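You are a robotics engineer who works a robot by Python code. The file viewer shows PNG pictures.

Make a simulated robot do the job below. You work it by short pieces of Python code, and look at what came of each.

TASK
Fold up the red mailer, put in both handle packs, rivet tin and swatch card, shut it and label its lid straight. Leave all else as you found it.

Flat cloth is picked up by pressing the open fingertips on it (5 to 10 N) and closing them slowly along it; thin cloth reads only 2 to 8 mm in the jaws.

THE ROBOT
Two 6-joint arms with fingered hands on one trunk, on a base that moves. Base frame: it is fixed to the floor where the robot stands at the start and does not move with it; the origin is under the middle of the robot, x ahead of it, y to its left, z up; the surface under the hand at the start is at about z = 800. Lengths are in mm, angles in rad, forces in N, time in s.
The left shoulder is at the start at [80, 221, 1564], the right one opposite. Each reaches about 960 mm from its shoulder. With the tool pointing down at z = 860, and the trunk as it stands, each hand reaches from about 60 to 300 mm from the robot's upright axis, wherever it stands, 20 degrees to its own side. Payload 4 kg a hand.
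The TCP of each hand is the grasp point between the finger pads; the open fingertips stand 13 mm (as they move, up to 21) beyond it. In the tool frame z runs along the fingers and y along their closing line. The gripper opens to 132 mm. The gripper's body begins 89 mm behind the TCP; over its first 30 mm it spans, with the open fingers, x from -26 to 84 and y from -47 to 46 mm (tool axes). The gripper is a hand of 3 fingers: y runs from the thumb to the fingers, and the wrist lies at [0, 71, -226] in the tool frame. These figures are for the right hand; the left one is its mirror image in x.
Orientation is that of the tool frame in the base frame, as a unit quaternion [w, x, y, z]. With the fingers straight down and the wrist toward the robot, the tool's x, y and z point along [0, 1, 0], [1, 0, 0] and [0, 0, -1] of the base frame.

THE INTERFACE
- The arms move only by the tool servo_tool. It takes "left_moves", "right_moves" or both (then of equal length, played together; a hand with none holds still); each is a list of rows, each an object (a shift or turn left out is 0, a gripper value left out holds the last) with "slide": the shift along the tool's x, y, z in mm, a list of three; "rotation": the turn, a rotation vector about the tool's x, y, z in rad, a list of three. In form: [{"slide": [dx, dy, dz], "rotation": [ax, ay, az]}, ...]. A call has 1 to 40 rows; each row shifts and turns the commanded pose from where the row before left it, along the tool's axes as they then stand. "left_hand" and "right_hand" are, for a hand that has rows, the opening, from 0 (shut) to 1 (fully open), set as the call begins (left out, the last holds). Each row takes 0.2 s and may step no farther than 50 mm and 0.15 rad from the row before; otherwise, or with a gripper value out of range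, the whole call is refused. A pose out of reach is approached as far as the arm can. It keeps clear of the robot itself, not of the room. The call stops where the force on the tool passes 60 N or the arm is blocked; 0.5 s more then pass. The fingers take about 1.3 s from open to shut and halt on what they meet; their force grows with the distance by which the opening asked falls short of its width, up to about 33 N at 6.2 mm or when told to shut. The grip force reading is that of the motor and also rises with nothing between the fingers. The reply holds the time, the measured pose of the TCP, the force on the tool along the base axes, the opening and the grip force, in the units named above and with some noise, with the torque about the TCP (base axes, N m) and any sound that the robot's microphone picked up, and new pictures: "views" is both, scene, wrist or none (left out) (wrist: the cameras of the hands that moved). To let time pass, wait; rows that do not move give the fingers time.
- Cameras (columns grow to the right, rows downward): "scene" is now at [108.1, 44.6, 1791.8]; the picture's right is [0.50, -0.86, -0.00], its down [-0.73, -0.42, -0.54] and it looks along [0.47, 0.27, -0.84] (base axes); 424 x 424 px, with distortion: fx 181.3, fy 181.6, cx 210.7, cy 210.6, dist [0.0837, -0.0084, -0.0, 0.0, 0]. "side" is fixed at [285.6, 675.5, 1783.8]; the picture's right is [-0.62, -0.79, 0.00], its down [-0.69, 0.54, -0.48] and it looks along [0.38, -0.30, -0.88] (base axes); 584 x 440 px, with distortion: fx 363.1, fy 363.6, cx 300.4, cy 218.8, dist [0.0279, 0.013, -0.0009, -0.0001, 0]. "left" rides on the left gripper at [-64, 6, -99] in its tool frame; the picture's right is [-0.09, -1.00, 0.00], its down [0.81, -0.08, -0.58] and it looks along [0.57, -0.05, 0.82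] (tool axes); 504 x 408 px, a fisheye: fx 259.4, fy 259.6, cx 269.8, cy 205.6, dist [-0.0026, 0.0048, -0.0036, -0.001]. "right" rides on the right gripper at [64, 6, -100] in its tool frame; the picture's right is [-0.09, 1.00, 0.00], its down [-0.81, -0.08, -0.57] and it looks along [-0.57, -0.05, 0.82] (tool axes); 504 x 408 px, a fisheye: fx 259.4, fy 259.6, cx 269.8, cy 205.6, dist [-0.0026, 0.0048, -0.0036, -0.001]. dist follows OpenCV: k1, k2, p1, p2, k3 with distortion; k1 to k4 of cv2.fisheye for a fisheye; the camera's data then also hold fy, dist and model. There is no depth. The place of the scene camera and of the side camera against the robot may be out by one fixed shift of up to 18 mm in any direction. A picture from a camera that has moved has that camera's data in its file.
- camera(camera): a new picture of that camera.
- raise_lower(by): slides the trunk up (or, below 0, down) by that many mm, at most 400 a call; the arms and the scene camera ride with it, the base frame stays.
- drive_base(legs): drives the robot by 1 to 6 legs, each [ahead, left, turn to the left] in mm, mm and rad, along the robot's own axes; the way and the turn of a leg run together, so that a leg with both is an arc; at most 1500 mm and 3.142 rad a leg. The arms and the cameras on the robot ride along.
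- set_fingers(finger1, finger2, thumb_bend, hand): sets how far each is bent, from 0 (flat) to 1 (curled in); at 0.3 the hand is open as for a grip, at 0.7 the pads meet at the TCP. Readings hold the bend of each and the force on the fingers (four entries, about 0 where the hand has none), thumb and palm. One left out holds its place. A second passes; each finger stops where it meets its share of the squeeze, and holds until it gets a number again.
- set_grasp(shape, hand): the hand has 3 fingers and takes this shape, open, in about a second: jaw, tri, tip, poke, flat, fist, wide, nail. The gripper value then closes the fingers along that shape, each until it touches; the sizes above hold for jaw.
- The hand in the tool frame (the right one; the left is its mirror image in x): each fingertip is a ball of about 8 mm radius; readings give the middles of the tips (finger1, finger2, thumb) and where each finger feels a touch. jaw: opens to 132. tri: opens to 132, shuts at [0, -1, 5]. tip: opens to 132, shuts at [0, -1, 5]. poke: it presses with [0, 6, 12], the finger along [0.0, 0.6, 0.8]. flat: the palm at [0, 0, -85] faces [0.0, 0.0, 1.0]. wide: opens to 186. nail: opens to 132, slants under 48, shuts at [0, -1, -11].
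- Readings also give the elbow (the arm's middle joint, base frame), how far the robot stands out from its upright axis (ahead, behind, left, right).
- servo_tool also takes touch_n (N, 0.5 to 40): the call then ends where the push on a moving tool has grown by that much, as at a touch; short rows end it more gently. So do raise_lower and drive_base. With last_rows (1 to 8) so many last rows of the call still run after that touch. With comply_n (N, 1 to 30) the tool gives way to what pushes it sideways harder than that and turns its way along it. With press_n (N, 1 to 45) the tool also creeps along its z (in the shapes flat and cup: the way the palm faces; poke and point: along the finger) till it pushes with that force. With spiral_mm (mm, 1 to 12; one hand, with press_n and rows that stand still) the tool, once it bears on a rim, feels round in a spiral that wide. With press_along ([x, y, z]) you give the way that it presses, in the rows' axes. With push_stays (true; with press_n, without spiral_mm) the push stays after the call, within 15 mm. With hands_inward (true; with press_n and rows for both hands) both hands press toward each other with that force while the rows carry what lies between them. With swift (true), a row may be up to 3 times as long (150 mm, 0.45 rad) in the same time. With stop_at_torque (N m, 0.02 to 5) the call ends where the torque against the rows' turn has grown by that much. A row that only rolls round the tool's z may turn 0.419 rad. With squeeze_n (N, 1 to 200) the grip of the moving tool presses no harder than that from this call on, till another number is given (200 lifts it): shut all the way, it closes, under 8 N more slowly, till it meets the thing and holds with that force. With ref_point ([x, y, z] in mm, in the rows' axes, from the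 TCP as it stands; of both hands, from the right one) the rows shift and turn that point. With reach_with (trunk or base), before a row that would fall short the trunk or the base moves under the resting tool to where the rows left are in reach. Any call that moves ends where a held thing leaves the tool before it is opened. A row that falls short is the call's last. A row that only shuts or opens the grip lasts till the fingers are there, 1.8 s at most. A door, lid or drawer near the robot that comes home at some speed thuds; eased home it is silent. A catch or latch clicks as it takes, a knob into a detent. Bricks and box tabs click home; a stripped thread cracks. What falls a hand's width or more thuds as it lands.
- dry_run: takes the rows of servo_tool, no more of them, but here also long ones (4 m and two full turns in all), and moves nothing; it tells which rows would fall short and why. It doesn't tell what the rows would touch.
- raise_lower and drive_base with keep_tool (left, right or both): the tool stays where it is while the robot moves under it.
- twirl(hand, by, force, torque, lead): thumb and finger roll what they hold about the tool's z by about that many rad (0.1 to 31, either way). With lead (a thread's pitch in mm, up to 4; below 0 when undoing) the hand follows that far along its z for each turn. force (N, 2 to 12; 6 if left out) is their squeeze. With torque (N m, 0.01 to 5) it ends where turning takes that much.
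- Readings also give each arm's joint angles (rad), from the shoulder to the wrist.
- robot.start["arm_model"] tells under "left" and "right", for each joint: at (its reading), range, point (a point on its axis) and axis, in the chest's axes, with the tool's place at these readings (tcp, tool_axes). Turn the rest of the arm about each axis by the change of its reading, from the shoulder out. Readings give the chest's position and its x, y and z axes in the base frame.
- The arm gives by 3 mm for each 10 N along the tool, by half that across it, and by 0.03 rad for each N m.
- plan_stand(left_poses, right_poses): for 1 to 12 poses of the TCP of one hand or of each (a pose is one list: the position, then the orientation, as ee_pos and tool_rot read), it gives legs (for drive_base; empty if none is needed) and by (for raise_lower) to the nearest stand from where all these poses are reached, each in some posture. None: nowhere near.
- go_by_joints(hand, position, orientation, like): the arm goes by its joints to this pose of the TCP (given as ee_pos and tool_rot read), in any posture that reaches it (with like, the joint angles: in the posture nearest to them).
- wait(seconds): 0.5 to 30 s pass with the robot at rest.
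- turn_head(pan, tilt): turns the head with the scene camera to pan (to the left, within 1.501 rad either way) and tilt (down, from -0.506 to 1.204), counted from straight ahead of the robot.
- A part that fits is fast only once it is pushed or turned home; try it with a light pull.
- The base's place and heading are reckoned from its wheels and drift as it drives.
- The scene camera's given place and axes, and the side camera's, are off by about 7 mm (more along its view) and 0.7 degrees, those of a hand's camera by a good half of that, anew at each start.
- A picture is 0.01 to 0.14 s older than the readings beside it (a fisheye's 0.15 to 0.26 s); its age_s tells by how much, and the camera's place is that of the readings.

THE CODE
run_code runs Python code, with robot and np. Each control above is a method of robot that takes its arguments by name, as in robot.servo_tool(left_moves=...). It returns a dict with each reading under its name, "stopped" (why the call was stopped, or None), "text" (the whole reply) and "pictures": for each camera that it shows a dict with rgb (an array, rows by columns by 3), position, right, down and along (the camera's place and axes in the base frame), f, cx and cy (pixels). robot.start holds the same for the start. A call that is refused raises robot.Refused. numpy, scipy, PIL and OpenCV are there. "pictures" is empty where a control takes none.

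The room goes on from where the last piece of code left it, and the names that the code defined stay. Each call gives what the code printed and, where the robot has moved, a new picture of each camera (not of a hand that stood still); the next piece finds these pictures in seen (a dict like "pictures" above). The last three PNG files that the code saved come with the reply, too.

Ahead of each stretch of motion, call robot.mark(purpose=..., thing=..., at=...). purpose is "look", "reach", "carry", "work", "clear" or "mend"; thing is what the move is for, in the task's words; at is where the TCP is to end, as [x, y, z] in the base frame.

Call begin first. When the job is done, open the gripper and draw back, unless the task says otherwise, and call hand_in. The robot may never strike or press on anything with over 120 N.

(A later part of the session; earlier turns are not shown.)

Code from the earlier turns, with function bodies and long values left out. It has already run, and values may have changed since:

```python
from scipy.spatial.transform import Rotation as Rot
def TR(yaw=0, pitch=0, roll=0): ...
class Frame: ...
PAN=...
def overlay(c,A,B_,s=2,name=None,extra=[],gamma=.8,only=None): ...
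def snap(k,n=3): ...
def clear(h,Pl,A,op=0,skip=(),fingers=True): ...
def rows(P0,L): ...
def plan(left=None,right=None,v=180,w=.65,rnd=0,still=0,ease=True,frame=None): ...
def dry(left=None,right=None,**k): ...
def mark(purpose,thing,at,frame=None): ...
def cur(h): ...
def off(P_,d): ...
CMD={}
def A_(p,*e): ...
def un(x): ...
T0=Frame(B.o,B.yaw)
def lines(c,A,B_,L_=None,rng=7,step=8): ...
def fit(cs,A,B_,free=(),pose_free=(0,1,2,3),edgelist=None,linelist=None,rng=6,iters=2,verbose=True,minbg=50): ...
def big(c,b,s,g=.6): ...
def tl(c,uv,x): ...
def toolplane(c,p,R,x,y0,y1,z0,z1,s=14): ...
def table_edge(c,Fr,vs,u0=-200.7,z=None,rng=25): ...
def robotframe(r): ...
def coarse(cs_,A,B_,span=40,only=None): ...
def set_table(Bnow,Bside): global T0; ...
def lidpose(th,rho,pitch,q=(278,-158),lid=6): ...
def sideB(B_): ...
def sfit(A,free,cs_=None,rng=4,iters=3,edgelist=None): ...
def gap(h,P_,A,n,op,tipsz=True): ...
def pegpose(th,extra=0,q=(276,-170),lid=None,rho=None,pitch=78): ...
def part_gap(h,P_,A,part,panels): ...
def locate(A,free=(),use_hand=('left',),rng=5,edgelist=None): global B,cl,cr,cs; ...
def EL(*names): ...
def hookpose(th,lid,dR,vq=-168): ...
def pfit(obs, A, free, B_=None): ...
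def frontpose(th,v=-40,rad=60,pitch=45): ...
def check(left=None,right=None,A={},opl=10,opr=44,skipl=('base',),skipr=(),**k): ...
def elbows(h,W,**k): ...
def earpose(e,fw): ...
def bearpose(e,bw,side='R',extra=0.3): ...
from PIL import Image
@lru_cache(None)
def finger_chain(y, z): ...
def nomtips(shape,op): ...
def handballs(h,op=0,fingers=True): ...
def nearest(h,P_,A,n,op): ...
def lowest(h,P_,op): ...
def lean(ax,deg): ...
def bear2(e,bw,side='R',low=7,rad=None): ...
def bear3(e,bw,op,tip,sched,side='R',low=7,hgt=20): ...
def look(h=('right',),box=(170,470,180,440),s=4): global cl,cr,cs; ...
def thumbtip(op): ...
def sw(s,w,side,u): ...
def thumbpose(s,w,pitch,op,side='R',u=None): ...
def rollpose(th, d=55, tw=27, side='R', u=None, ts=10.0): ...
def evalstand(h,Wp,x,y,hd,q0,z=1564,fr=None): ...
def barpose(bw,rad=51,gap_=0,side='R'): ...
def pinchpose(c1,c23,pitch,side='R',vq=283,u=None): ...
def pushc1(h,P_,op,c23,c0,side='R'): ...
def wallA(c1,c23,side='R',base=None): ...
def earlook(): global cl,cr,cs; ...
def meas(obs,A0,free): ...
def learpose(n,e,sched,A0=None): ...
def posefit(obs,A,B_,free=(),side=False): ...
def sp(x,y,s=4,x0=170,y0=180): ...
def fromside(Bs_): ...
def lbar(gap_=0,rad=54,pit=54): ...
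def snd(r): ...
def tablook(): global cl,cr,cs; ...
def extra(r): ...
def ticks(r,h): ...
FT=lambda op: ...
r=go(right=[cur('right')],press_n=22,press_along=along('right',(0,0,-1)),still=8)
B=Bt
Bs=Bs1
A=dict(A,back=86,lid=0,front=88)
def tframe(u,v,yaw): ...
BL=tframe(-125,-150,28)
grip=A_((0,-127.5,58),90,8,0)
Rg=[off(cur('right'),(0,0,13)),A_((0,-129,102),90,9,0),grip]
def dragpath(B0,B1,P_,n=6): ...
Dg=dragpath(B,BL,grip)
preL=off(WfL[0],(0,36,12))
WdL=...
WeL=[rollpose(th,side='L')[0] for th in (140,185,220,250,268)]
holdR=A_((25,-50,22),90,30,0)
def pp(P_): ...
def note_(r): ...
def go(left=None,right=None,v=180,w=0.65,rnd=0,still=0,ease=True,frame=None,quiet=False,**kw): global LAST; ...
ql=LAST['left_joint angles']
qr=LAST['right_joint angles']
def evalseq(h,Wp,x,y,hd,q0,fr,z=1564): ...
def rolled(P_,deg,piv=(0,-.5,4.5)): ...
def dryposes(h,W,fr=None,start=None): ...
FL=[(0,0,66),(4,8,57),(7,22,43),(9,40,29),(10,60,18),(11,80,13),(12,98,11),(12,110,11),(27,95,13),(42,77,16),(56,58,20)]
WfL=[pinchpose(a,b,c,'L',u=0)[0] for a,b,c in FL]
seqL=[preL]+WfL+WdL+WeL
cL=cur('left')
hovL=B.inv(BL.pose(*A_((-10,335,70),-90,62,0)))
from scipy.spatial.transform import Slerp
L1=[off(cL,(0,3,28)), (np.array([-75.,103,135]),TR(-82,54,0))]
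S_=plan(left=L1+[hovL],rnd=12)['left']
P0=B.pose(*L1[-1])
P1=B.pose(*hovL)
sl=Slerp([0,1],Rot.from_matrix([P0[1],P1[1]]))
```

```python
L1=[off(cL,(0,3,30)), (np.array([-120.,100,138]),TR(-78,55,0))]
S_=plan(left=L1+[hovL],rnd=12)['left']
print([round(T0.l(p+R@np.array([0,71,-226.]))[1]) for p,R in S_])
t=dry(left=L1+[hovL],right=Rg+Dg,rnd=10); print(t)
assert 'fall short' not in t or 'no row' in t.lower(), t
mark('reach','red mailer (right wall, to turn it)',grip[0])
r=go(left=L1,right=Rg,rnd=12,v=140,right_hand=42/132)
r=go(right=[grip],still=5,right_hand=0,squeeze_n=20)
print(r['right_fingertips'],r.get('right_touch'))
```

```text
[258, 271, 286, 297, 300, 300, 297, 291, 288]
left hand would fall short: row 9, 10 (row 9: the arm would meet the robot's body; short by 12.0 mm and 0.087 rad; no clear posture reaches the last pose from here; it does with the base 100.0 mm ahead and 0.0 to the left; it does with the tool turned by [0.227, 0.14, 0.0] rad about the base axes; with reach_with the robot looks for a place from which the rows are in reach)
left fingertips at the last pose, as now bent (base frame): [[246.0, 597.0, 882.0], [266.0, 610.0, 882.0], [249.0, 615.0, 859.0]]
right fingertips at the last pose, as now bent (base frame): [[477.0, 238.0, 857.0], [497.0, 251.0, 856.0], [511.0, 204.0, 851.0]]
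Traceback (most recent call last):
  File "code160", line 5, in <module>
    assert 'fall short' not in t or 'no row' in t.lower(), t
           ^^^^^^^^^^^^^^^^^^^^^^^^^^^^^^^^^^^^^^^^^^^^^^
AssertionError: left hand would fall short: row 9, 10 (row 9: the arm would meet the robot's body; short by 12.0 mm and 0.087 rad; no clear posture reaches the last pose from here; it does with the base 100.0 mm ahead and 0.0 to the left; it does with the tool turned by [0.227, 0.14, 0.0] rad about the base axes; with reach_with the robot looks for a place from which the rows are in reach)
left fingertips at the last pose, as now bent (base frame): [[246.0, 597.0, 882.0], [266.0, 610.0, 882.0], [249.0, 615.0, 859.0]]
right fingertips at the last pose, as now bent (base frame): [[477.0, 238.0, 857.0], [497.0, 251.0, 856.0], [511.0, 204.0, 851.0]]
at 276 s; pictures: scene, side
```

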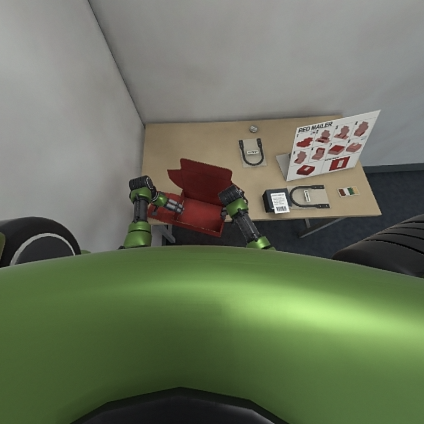

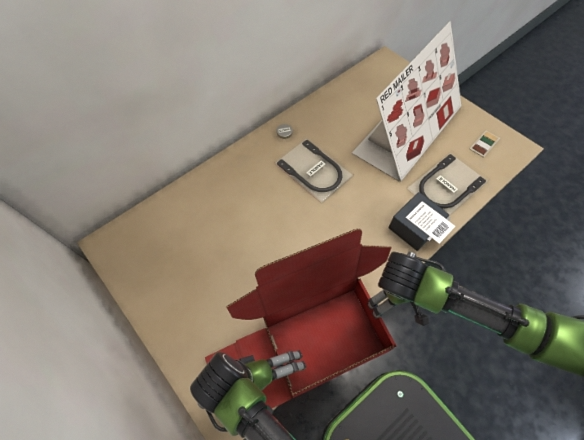

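```python
BL=tframe(-110,-150,28)
Dg=dragpath(B,BL,grip)
hovL=B.inv(BL.pose(*A_((0,324,62),-90,64,0)))
print(dry(left=L1+[hovL],right=Rg+Dg,rnd=10))
print(evalseq('left',[BL.inv(B.pose(*hovL))]+seqL,-36.3,454.3,0,ql,BL))
print(evalseq('right',[grip,holdR],-36.3,454.3,0,qr,BL))
print('pinch T0',T0.l(BL.w([0,275,0])).round())
```

```text
every row is in reach
left fingertips at the last pose, as now bent (base frame): [[275.0, 594.0, 874.0], [295.0, 607.0, 874.0], [278.0, 612.0, 851.0]]
right fingertips at the last pose, as now bent (base frame): [[492.0, 239.0, 857.0], [513.0, 252.0, 856.0], [527.0, 204.0, 851.0]]
[(0.74, 1, 5), (0.83, 1, 34), (0.86, 1, 38), (0.79, 1, 11), (0.76, 5, 26), (0.44, 5, 40), (0.19, 5, 88), (0.08, 5, 123), (0.06, 5, 147), (0.08, 5, 157), (0.05, 5, 154), (0.04, 5, 150), (0.06, 5, 143), (0.13, 5, 110), (0.47, 5, 49), (0.77, 5, 37), (0.79, 1, 23), (0.83, 1, 25), (0.86, 1, 35), (0.89, 1, 50), (0.94, 1, 68), (0.96, 1, 73), (0.62, 5, 132), (0.38, 5, 183), (0.25, 5, 229), (0.22, 5, 261)]
[(0.89, 5, 241), (0.61, 3, 304)]
pinch T0 [-239.   93.    0.]
at 276 s; pictures: scene, side
```

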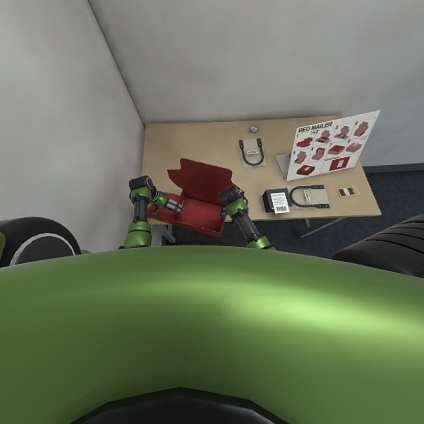

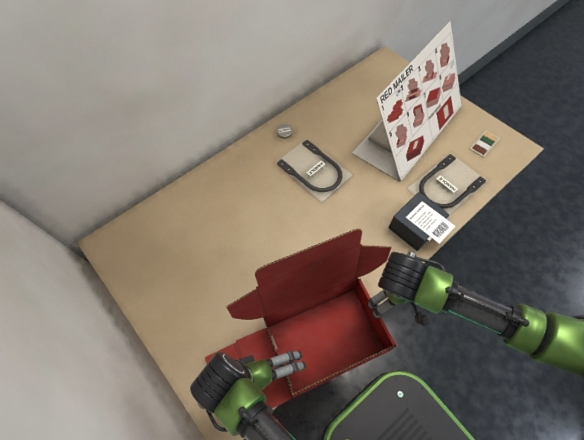

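```python
mark('reach','red mailer (right wall, to turn it)',grip[0])
r=go(left=L1,right=Rg,rnd=12,v=140,right_hand=42/132)
r=go(right=[grip],still=4,right_hand=0,squeeze_n=20)
print(r['right_fingertips'],r.get('right_touch'))
look()
```

```text
t 277.9 stopped: None {}
left uvw [-119.7  100.3  138.5] ypr [-77.   55.3  -1.2] cmd-meas [-0.3 -0.3 -0.5] F [-0.3 -0.4  0. ] op 9.1 gf 0.0 ff [0.0, 0.1, 0.1, 0.0, 0.0, 0.0]
right uvw [  -0.1 -126.4   55.7] ypr [89.9  7.3  0. ] cmd-meas [ 0.1 -1.1  2.3] F [-0.2  0.3 -0.1] op 41.4 gf 0.0 ff [0.1, 0.0, 0.0, 0.0, 0.0, 0.1]
t 280.7 stopped: None {}
left uvw [-119.6  100.4  138.1] ypr [-77.   55.3  -1.2] cmd-meas [-0.4 -0.4 -0.1] F [-0.3  0.   0.1] op 9.1 gf 0.1 ff [0.0, 0.0, 0.1, 0.1, 0.0, 0.1]
right uvw [   0.4 -126.2   54.7] ypr [89.9  7.3  0. ] cmd-meas [-0.4 -1.3  3.3] F [ 0.2 -0.  -0.1] op 6.7 gf 20.6 ff [9.2, 9.2, 0.0, 0.0, 18.5, 0.0]
[[11.9, 10.6, 5.8], [-12.1, 9.8, 5.5], [0.5, -10.3, 3.2]] [[11.1, 5.3, 3.6], [-11.8, 5.5, 4.5], [-0.4, -3.8, 3.7]]
at 281 s; pictures: scene, right, left, side, s.png, h.png
```

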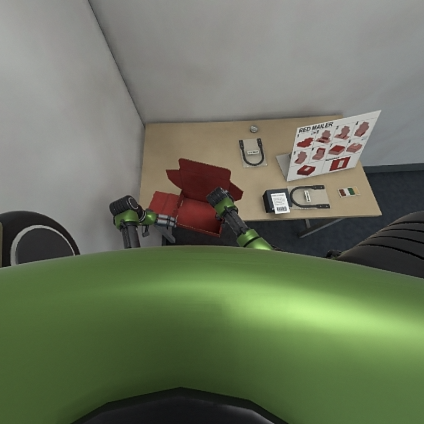

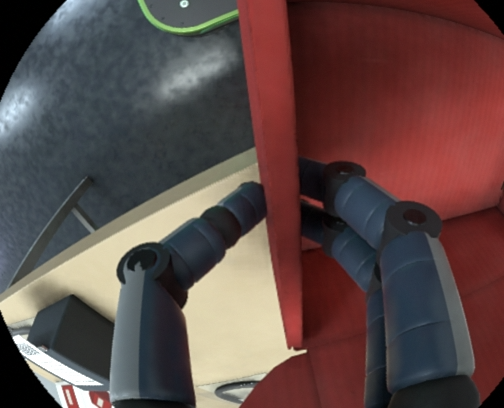

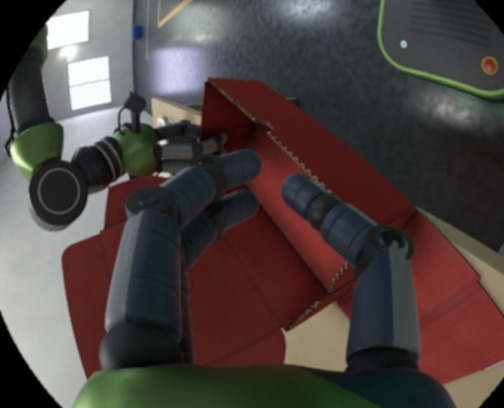

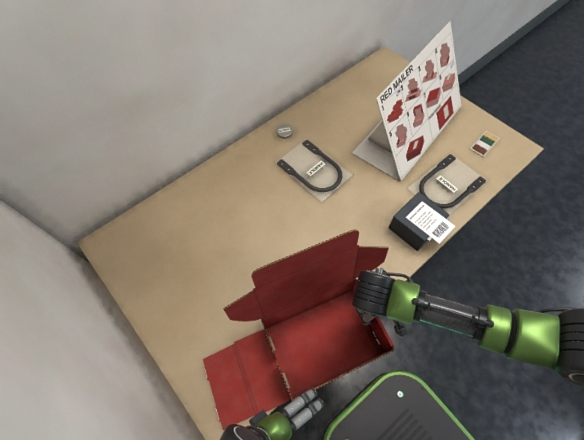

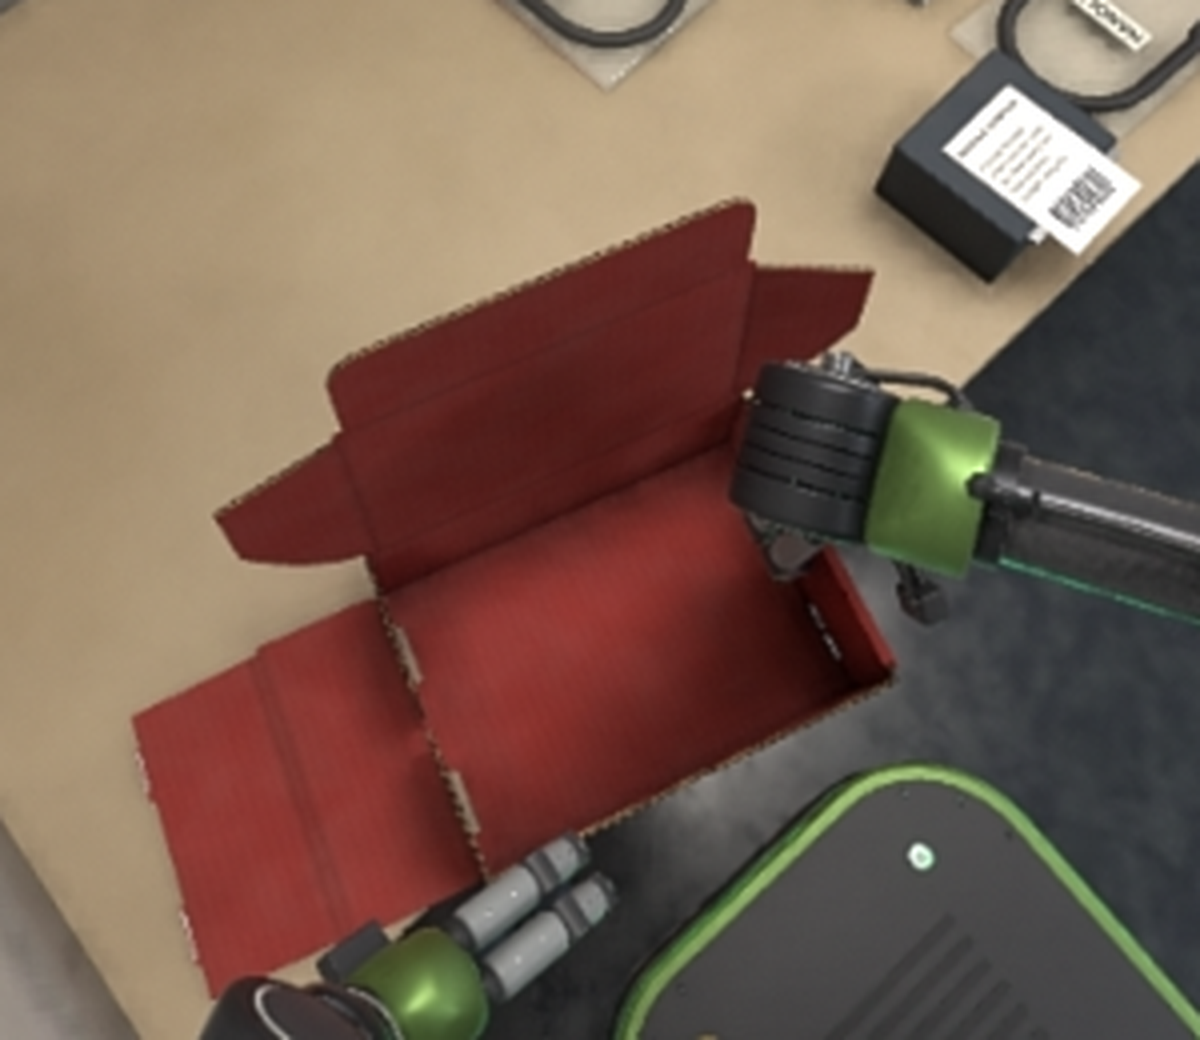

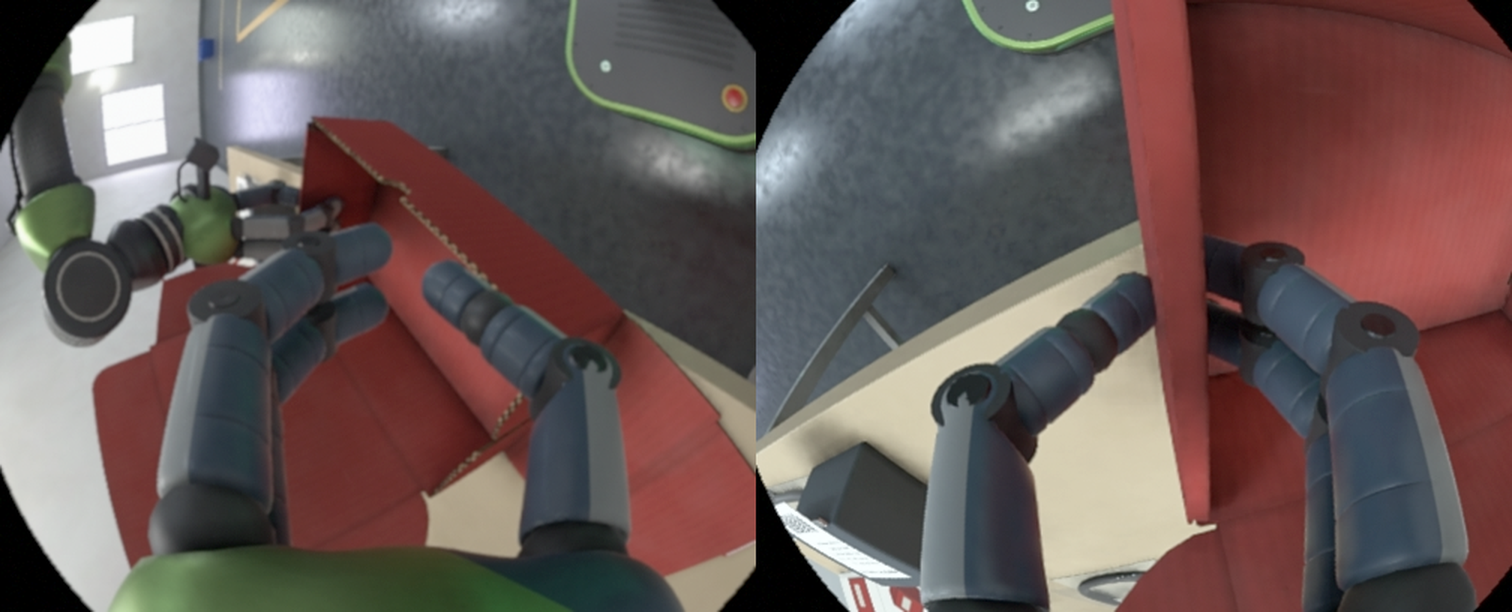

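```python
cs=snap('side',6)
im=Image.fromarray((255*(cs['rgb'][280:370,340:410]/255.)**.7).astype(np.uint8)).resize((980,1260),Image.BICUBIC); im.save('z1.png')
cl=snap('left',4); cr=snap('right',4)
Image.fromarray((255*(cl['rgb'][60:200,170:310]/255.)**.6).astype(np.uint8)).resize((1120,1120),Image.BICUBIC).save('z2.png')
Image.fromarray((255*(cr['rgb'][0:408,200:400]/255.)**.6).astype(np.uint8)).resize((700,1428),Image.BICUBIC).save('z3.png')
print(PAN['inR'],PAN['strR'],PAN['outR'],PAN['base'])
```

```text
('strR', (0, -218), (-1, 0), [(-85, -218), (85, -218), (83, -299), (-83, -299)]) ('outR', (0, -210), (-1, 0), [(-87, -210), (87, -210), (87, -218), (-87, -218)]) ('base', (0, -130.5), (-1, 0), [(-89, -130.5), (89, -130.5), (89, -210), (-89, -210)]) (None, None, None, [(-90, -130.5), (90, -130.5), (90, 130.5), (-90, 130.5)])
at 281 s; pictures: z1.png, z2.png, z3.png
```

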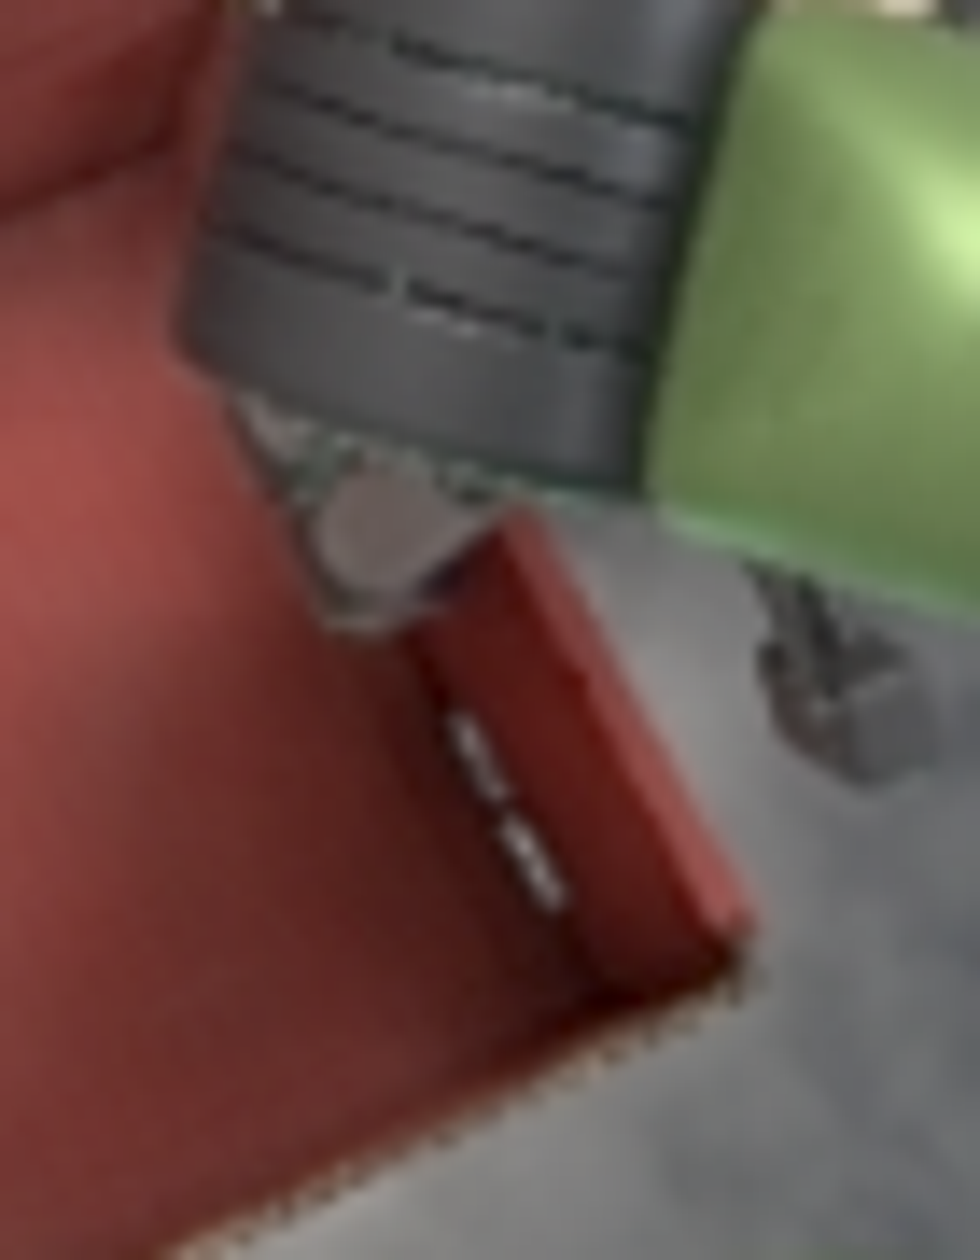

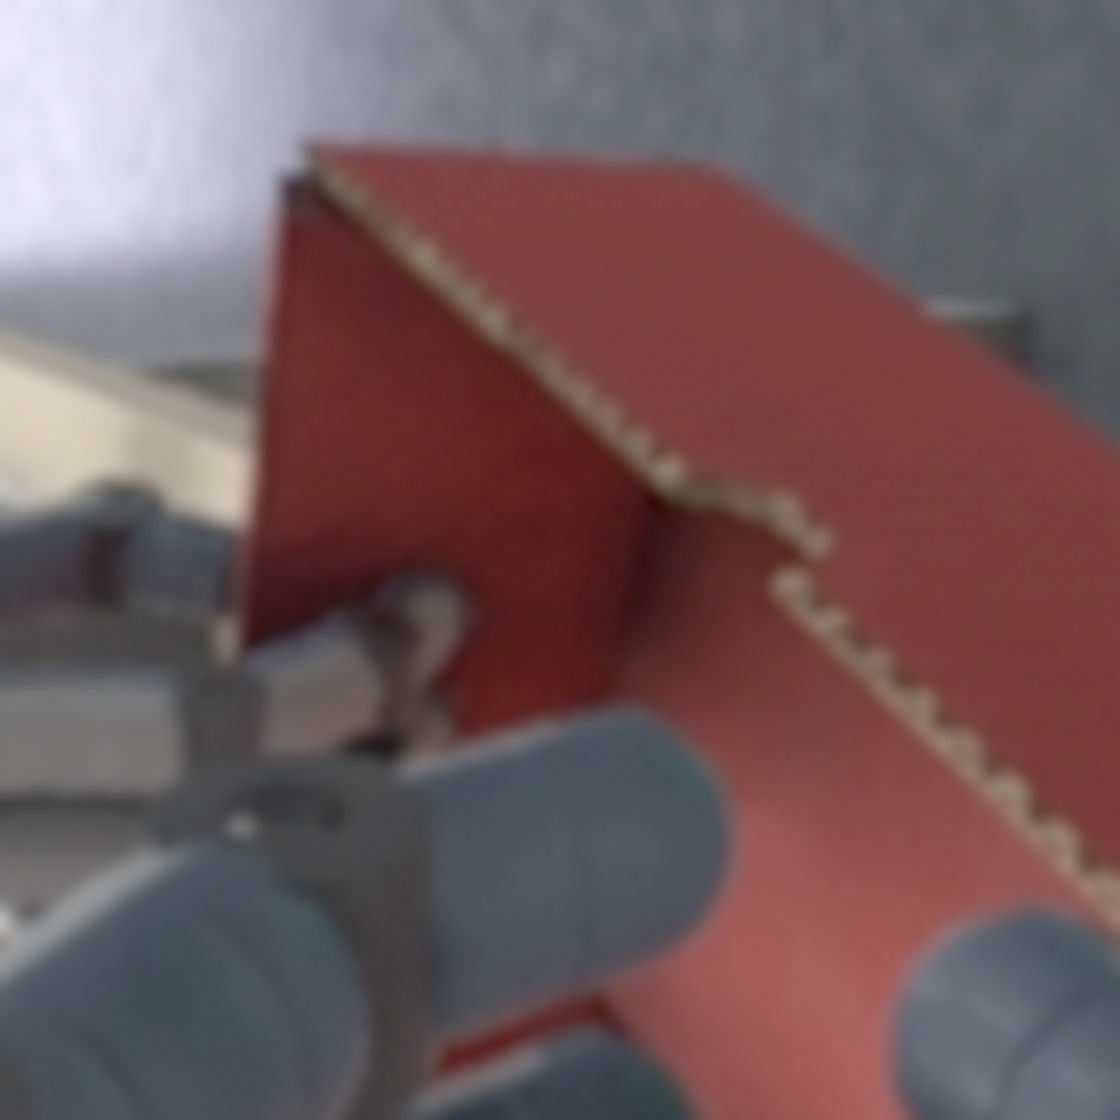

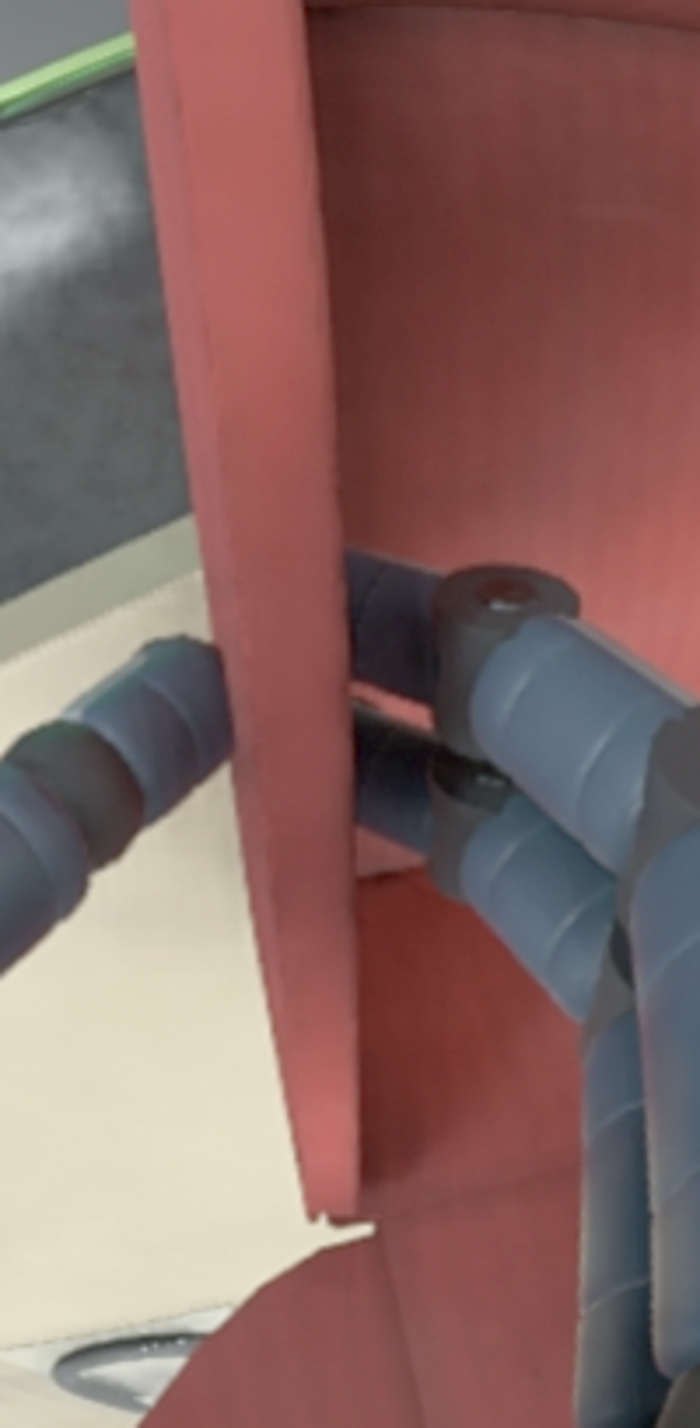

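```python
obs=[(cs,'inL',(83,299),sp(133,718)),(cs,'inL',(-83,299),sp(212,997)),(cs,'base',(90,130.5),sp(379,598)),(cs,'strL',(87,218),sp(252,657))]
A2,Bs2=posefit(obs,A,Bs)
print(Bs2.o,Bs2.yaw)
out=fit([cs],A2,Bs2,('back','lid','dR'),pose_free=(0,1,3),rng=3,linelist=[],iters=3,edgelist=EL('inL','outL','tuck','dL','dR','lid','back'))
print(out)
A2,Bs2=out[:2]
overlay(cs,A2,Bs2,3,'o.png')
```

```text
res [-0.4 -0.3 -0.1  1.1  0.2 -0.8  0.3 -0.3] {}
[381.  508.9 803.8] -14.439360481820573
fit [(168, 0.16)] d [4.9 0.3 0. ] dyaw 0.86 {'back': 84.6, 'lid': 1.0, 'dR': 19.2}
({'back': np.float64(84.56982364377716), 'lid': np.float64(0.9994515750937177), 'dR': np.float64(19.229826942664996), 'front': 88, 'efR': 90, 'ebR': 90, 'outR': 90, 'strR': 90, 'inR': 90, 'dL': 0, 'efL': 88, 'ebL': 90}, <Frame object at 0x7f017f631c10>)
at 281 s; pictures: o.png
```

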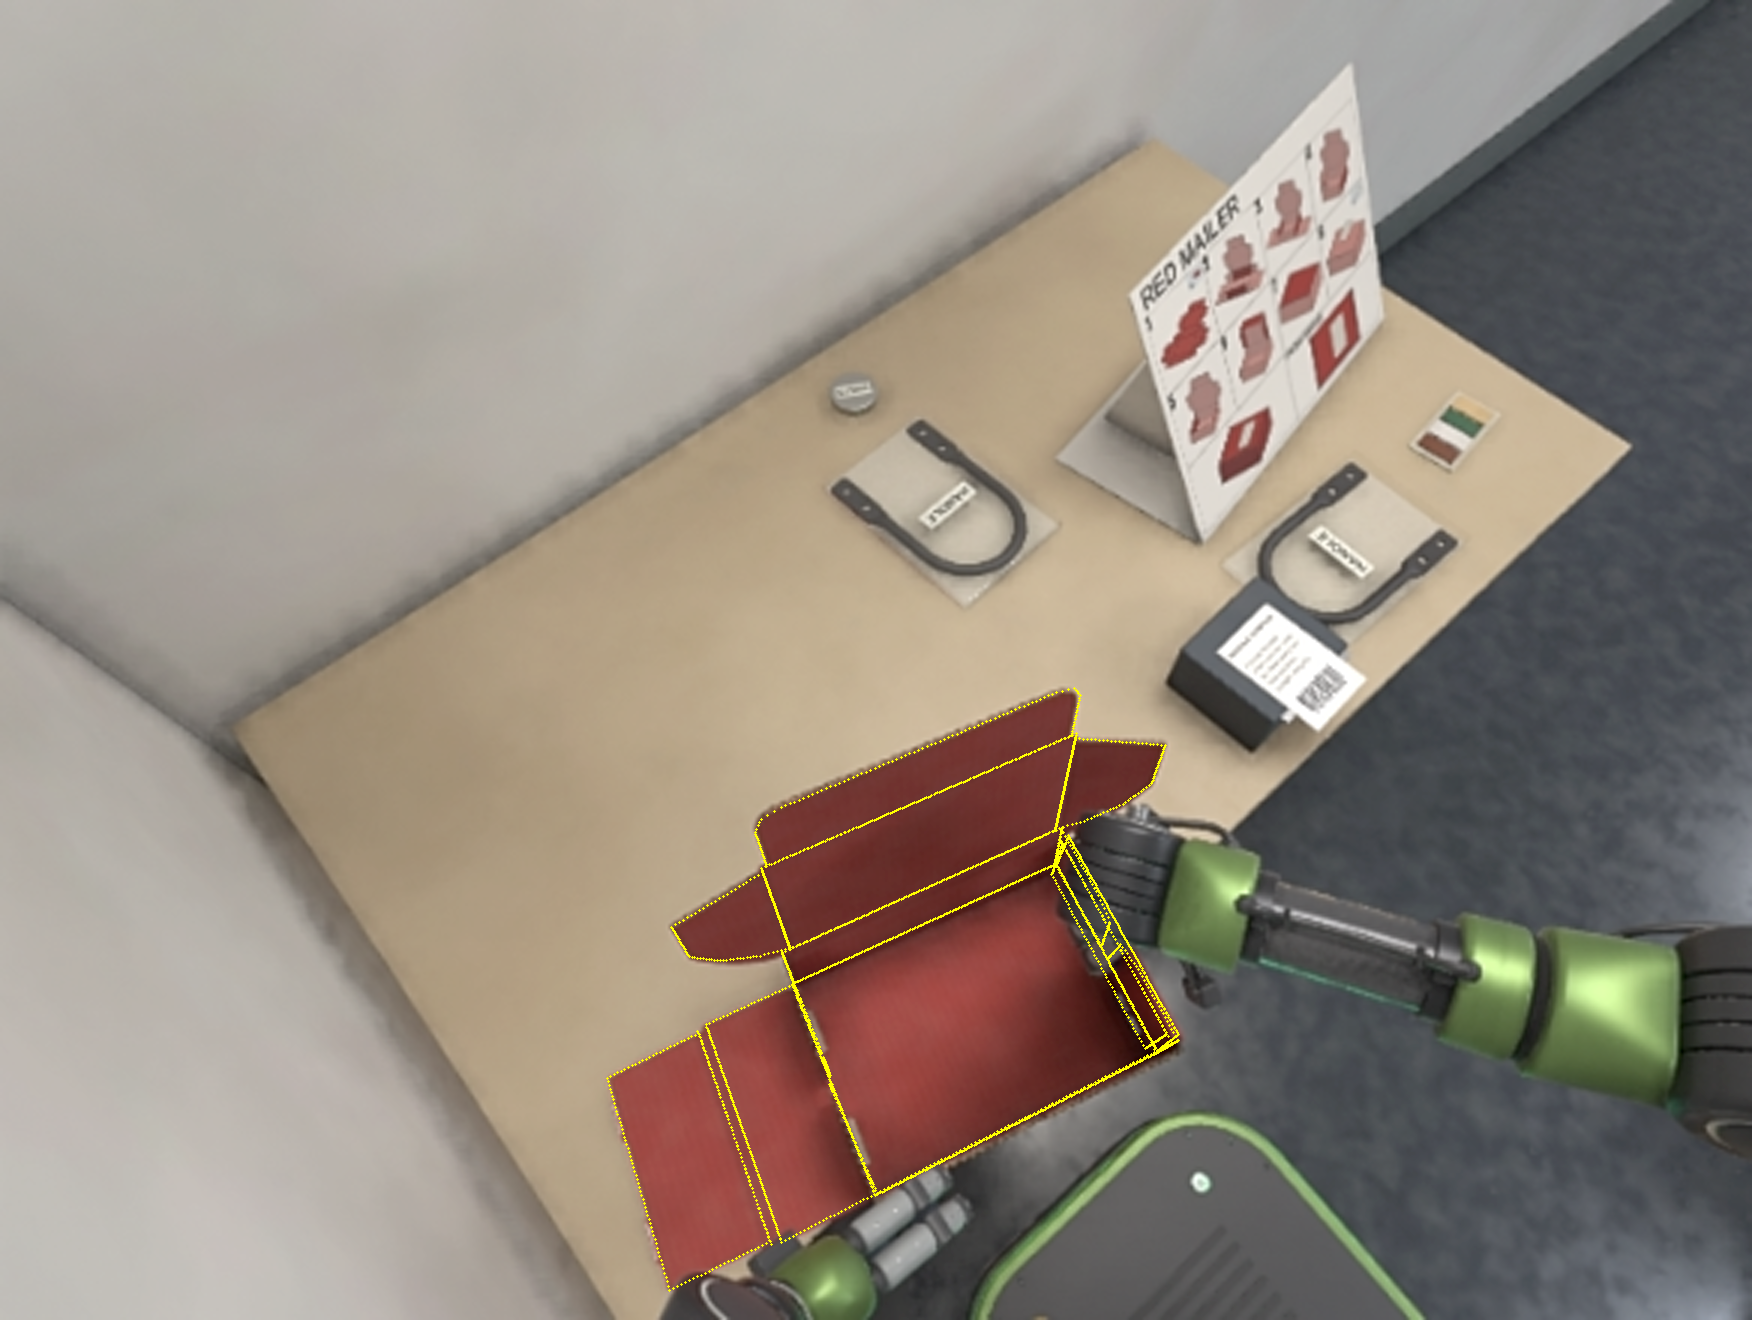

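```python
Bs=Bs2; B=fromside(Bs); A.update(back=84.6,lid=1,dR=19,front=83)
g0=cur('right'); print(pp(g0))
Dg=dragpath(B,BL,g0)
hovL=B.inv(BL.pose(*A_((0,324,62),-90,64,0)))
t=dry(left=[hovL],right=Dg,rnd=10); print(t); assert 'every row' in t
mark('carry','red mailer (turn it so the left flap overhangs)',Dg[-1][0])
r=go(left=[hovL],right=Dg,rnd=10,v=130,w=.45,left_hand=46/132)
print(r['right_fingertips'],r.get('right_touch'))
look()
```

```text
([-3.1, -132.8, 58.0], 'y', [0.01, 0.99, 0.14], 'z', [0.0, 0.14, -0.99])
every row is in reach
left fingertips at the last pose, as now bent (base frame): [[275.0, 594.0, 874.0], [295.0, 607.0, 874.0], [278.0, 611.0, 850.0]]
right fingertips at the last pose, as now bent (base frame): [[499.0, 222.0, 855.0], [519.0, 235.0, 855.0], [519.0, 211.0, 854.0]]
t 283.5 stopped: None {}
left uvw [-128.5   75.8   62.8] ypr [-42.6  64.   -2.3] cmd-meas [ 2.2  0.8 -0.8] F [ 0.2  0.3 -0.2] op 44.9 gf 0.0 ff [0.0, 0.0, 0.0, 0.1, 0.0, 0.0]
right uvw [ 193.6 -244.8   55.1] ypr [134.3   7.2   0.8] cmd-meas [ 2.5 -2.2  2.9] F [-0.1  0.4 -0.2] op 6.8 gf 20.0 ff [9.7, 8.8, 0.0, 0.1, 18.7, 0.0]
[[11.9, 10.6, 5.8], [-12.1, 9.8, 5.5], [0.5, -10.3, 3.2]] [[11.7, 5.6, 3.7], [-11.9, 5.3, 4.0], [0.3, -3.6, 4.2]]
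at 283 s; pictures: scene, right, left, side, s.png, h.png
```

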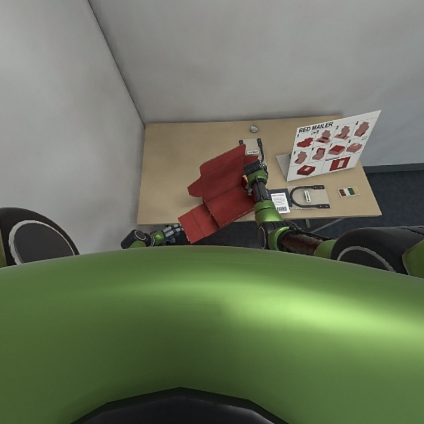

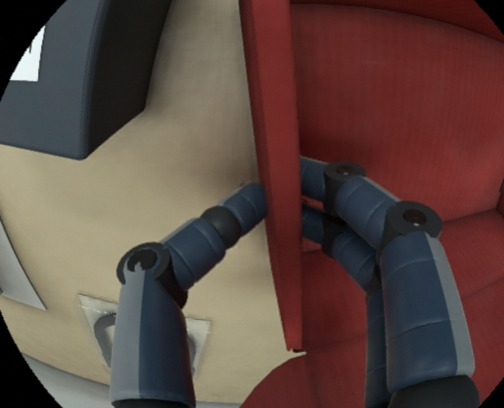

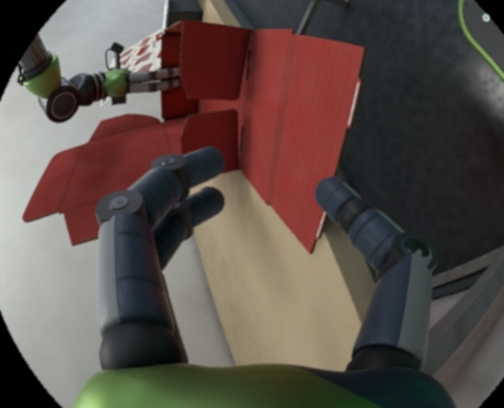

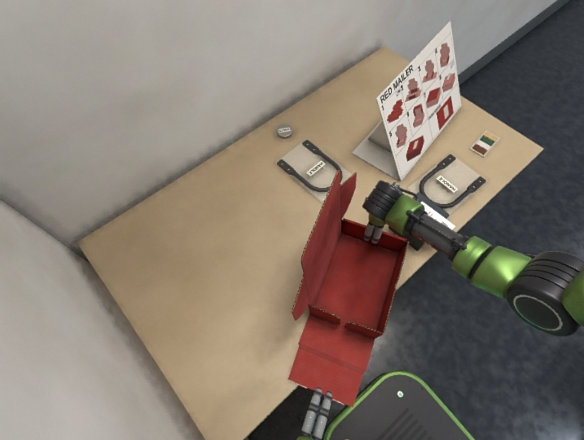

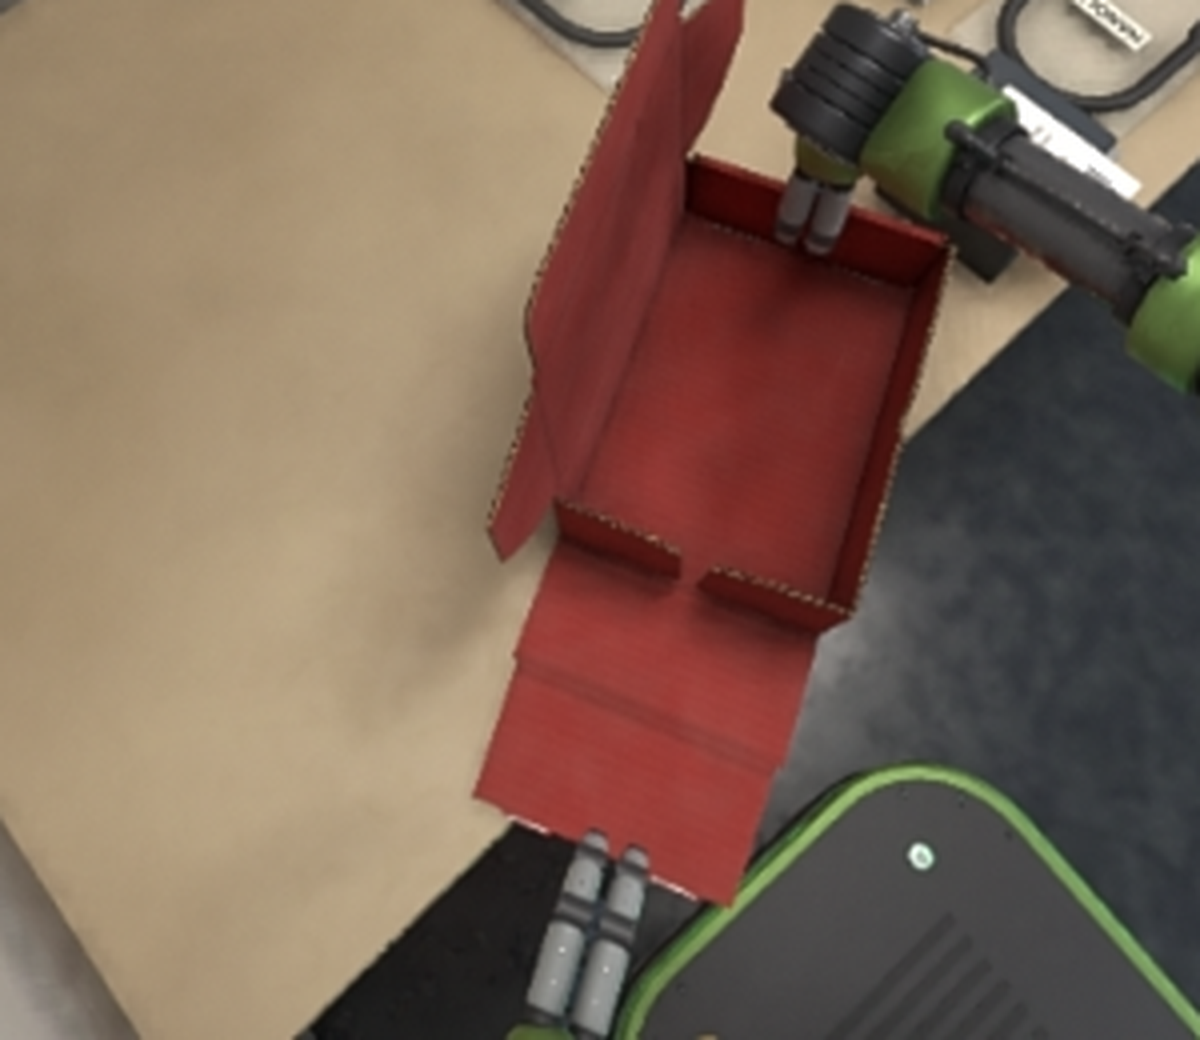

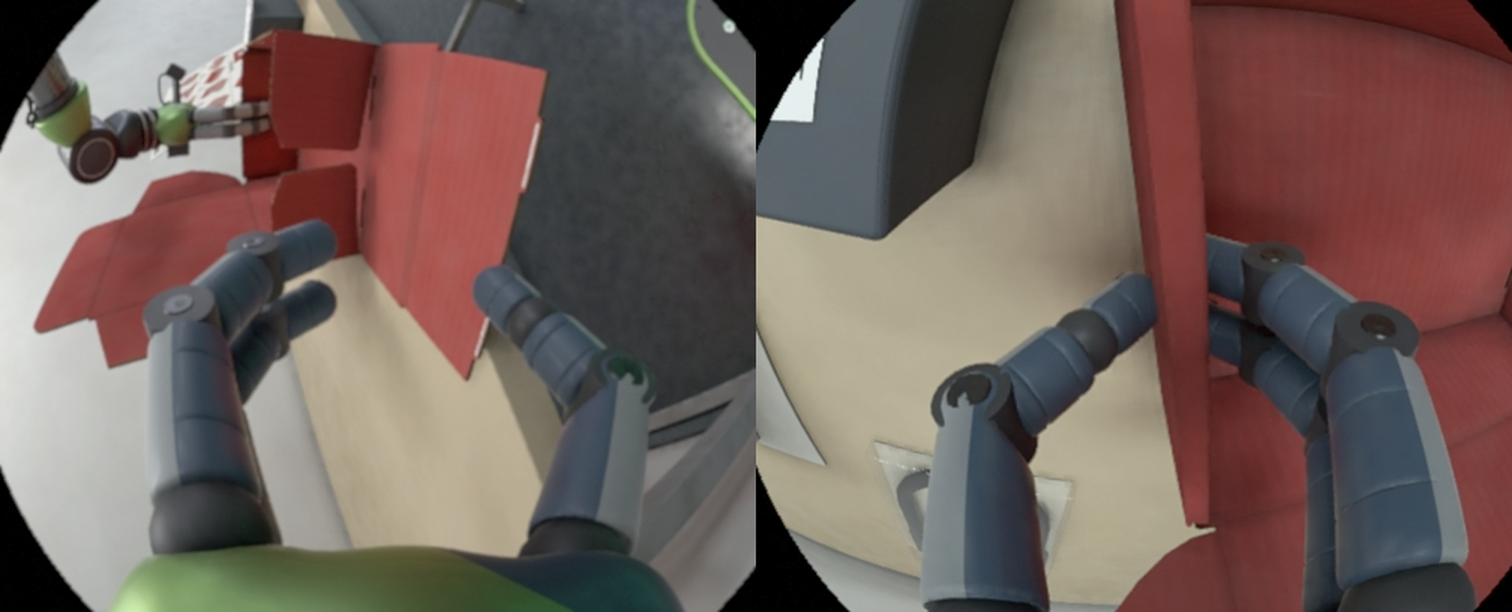

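```python
cs=snap('side',6)
Image.fromarray((255*(cs['rgb'][210:270,330:420]/255.)**.7).astype(np.uint8)).resize((1440,960),Image.BICUBIC).save('z1.png')
Bs0=sideB(BL)
obs=[(cs,'inL',(83,299),sp(474,795)),(cs,'inL',(-83,299),sp(734,907)),(cs,'outL',(87,214),sp(514,657)),(cs,'outL',(-87,214),sp(781,768))]
A2,Bs2=posefit(obs,A,Bs0)
A2,Bs2=fit([cs],A2,Bs2,('back','lid','dR','front'),pose_free=(0,1,3),rng=3,linelist=[],iters=3,edgelist=EL('inL','outL','tuck','dL','dR','lid','back','front'))
print(Bs0.l(Bs2.o),Bs2.yaw-Bs0.yaw)
overlay(cs,A2,Bs2,5,'o.png'); Image.open('o.png').crop((1350,800,2150,2100)).save('o.png')
overlay(cl,A2,fromside(Bs2),3,'o2.png')
```

```text
res [-0.2  0.2 -0.3  0.4  0.9  0.1 -0.4 -0.7] {}
fit [(182, 0.17)] d [ 1.4 -1.6  0. ] dyaw 0.18 {'back': 83.6, 'lid': 1.7, 'dR': 19.0, 'front': 85.4}
[-0.   0.4  0. ] -0.8238258240035563
at 283 s; pictures: z1.png, o.png, o2.png
```

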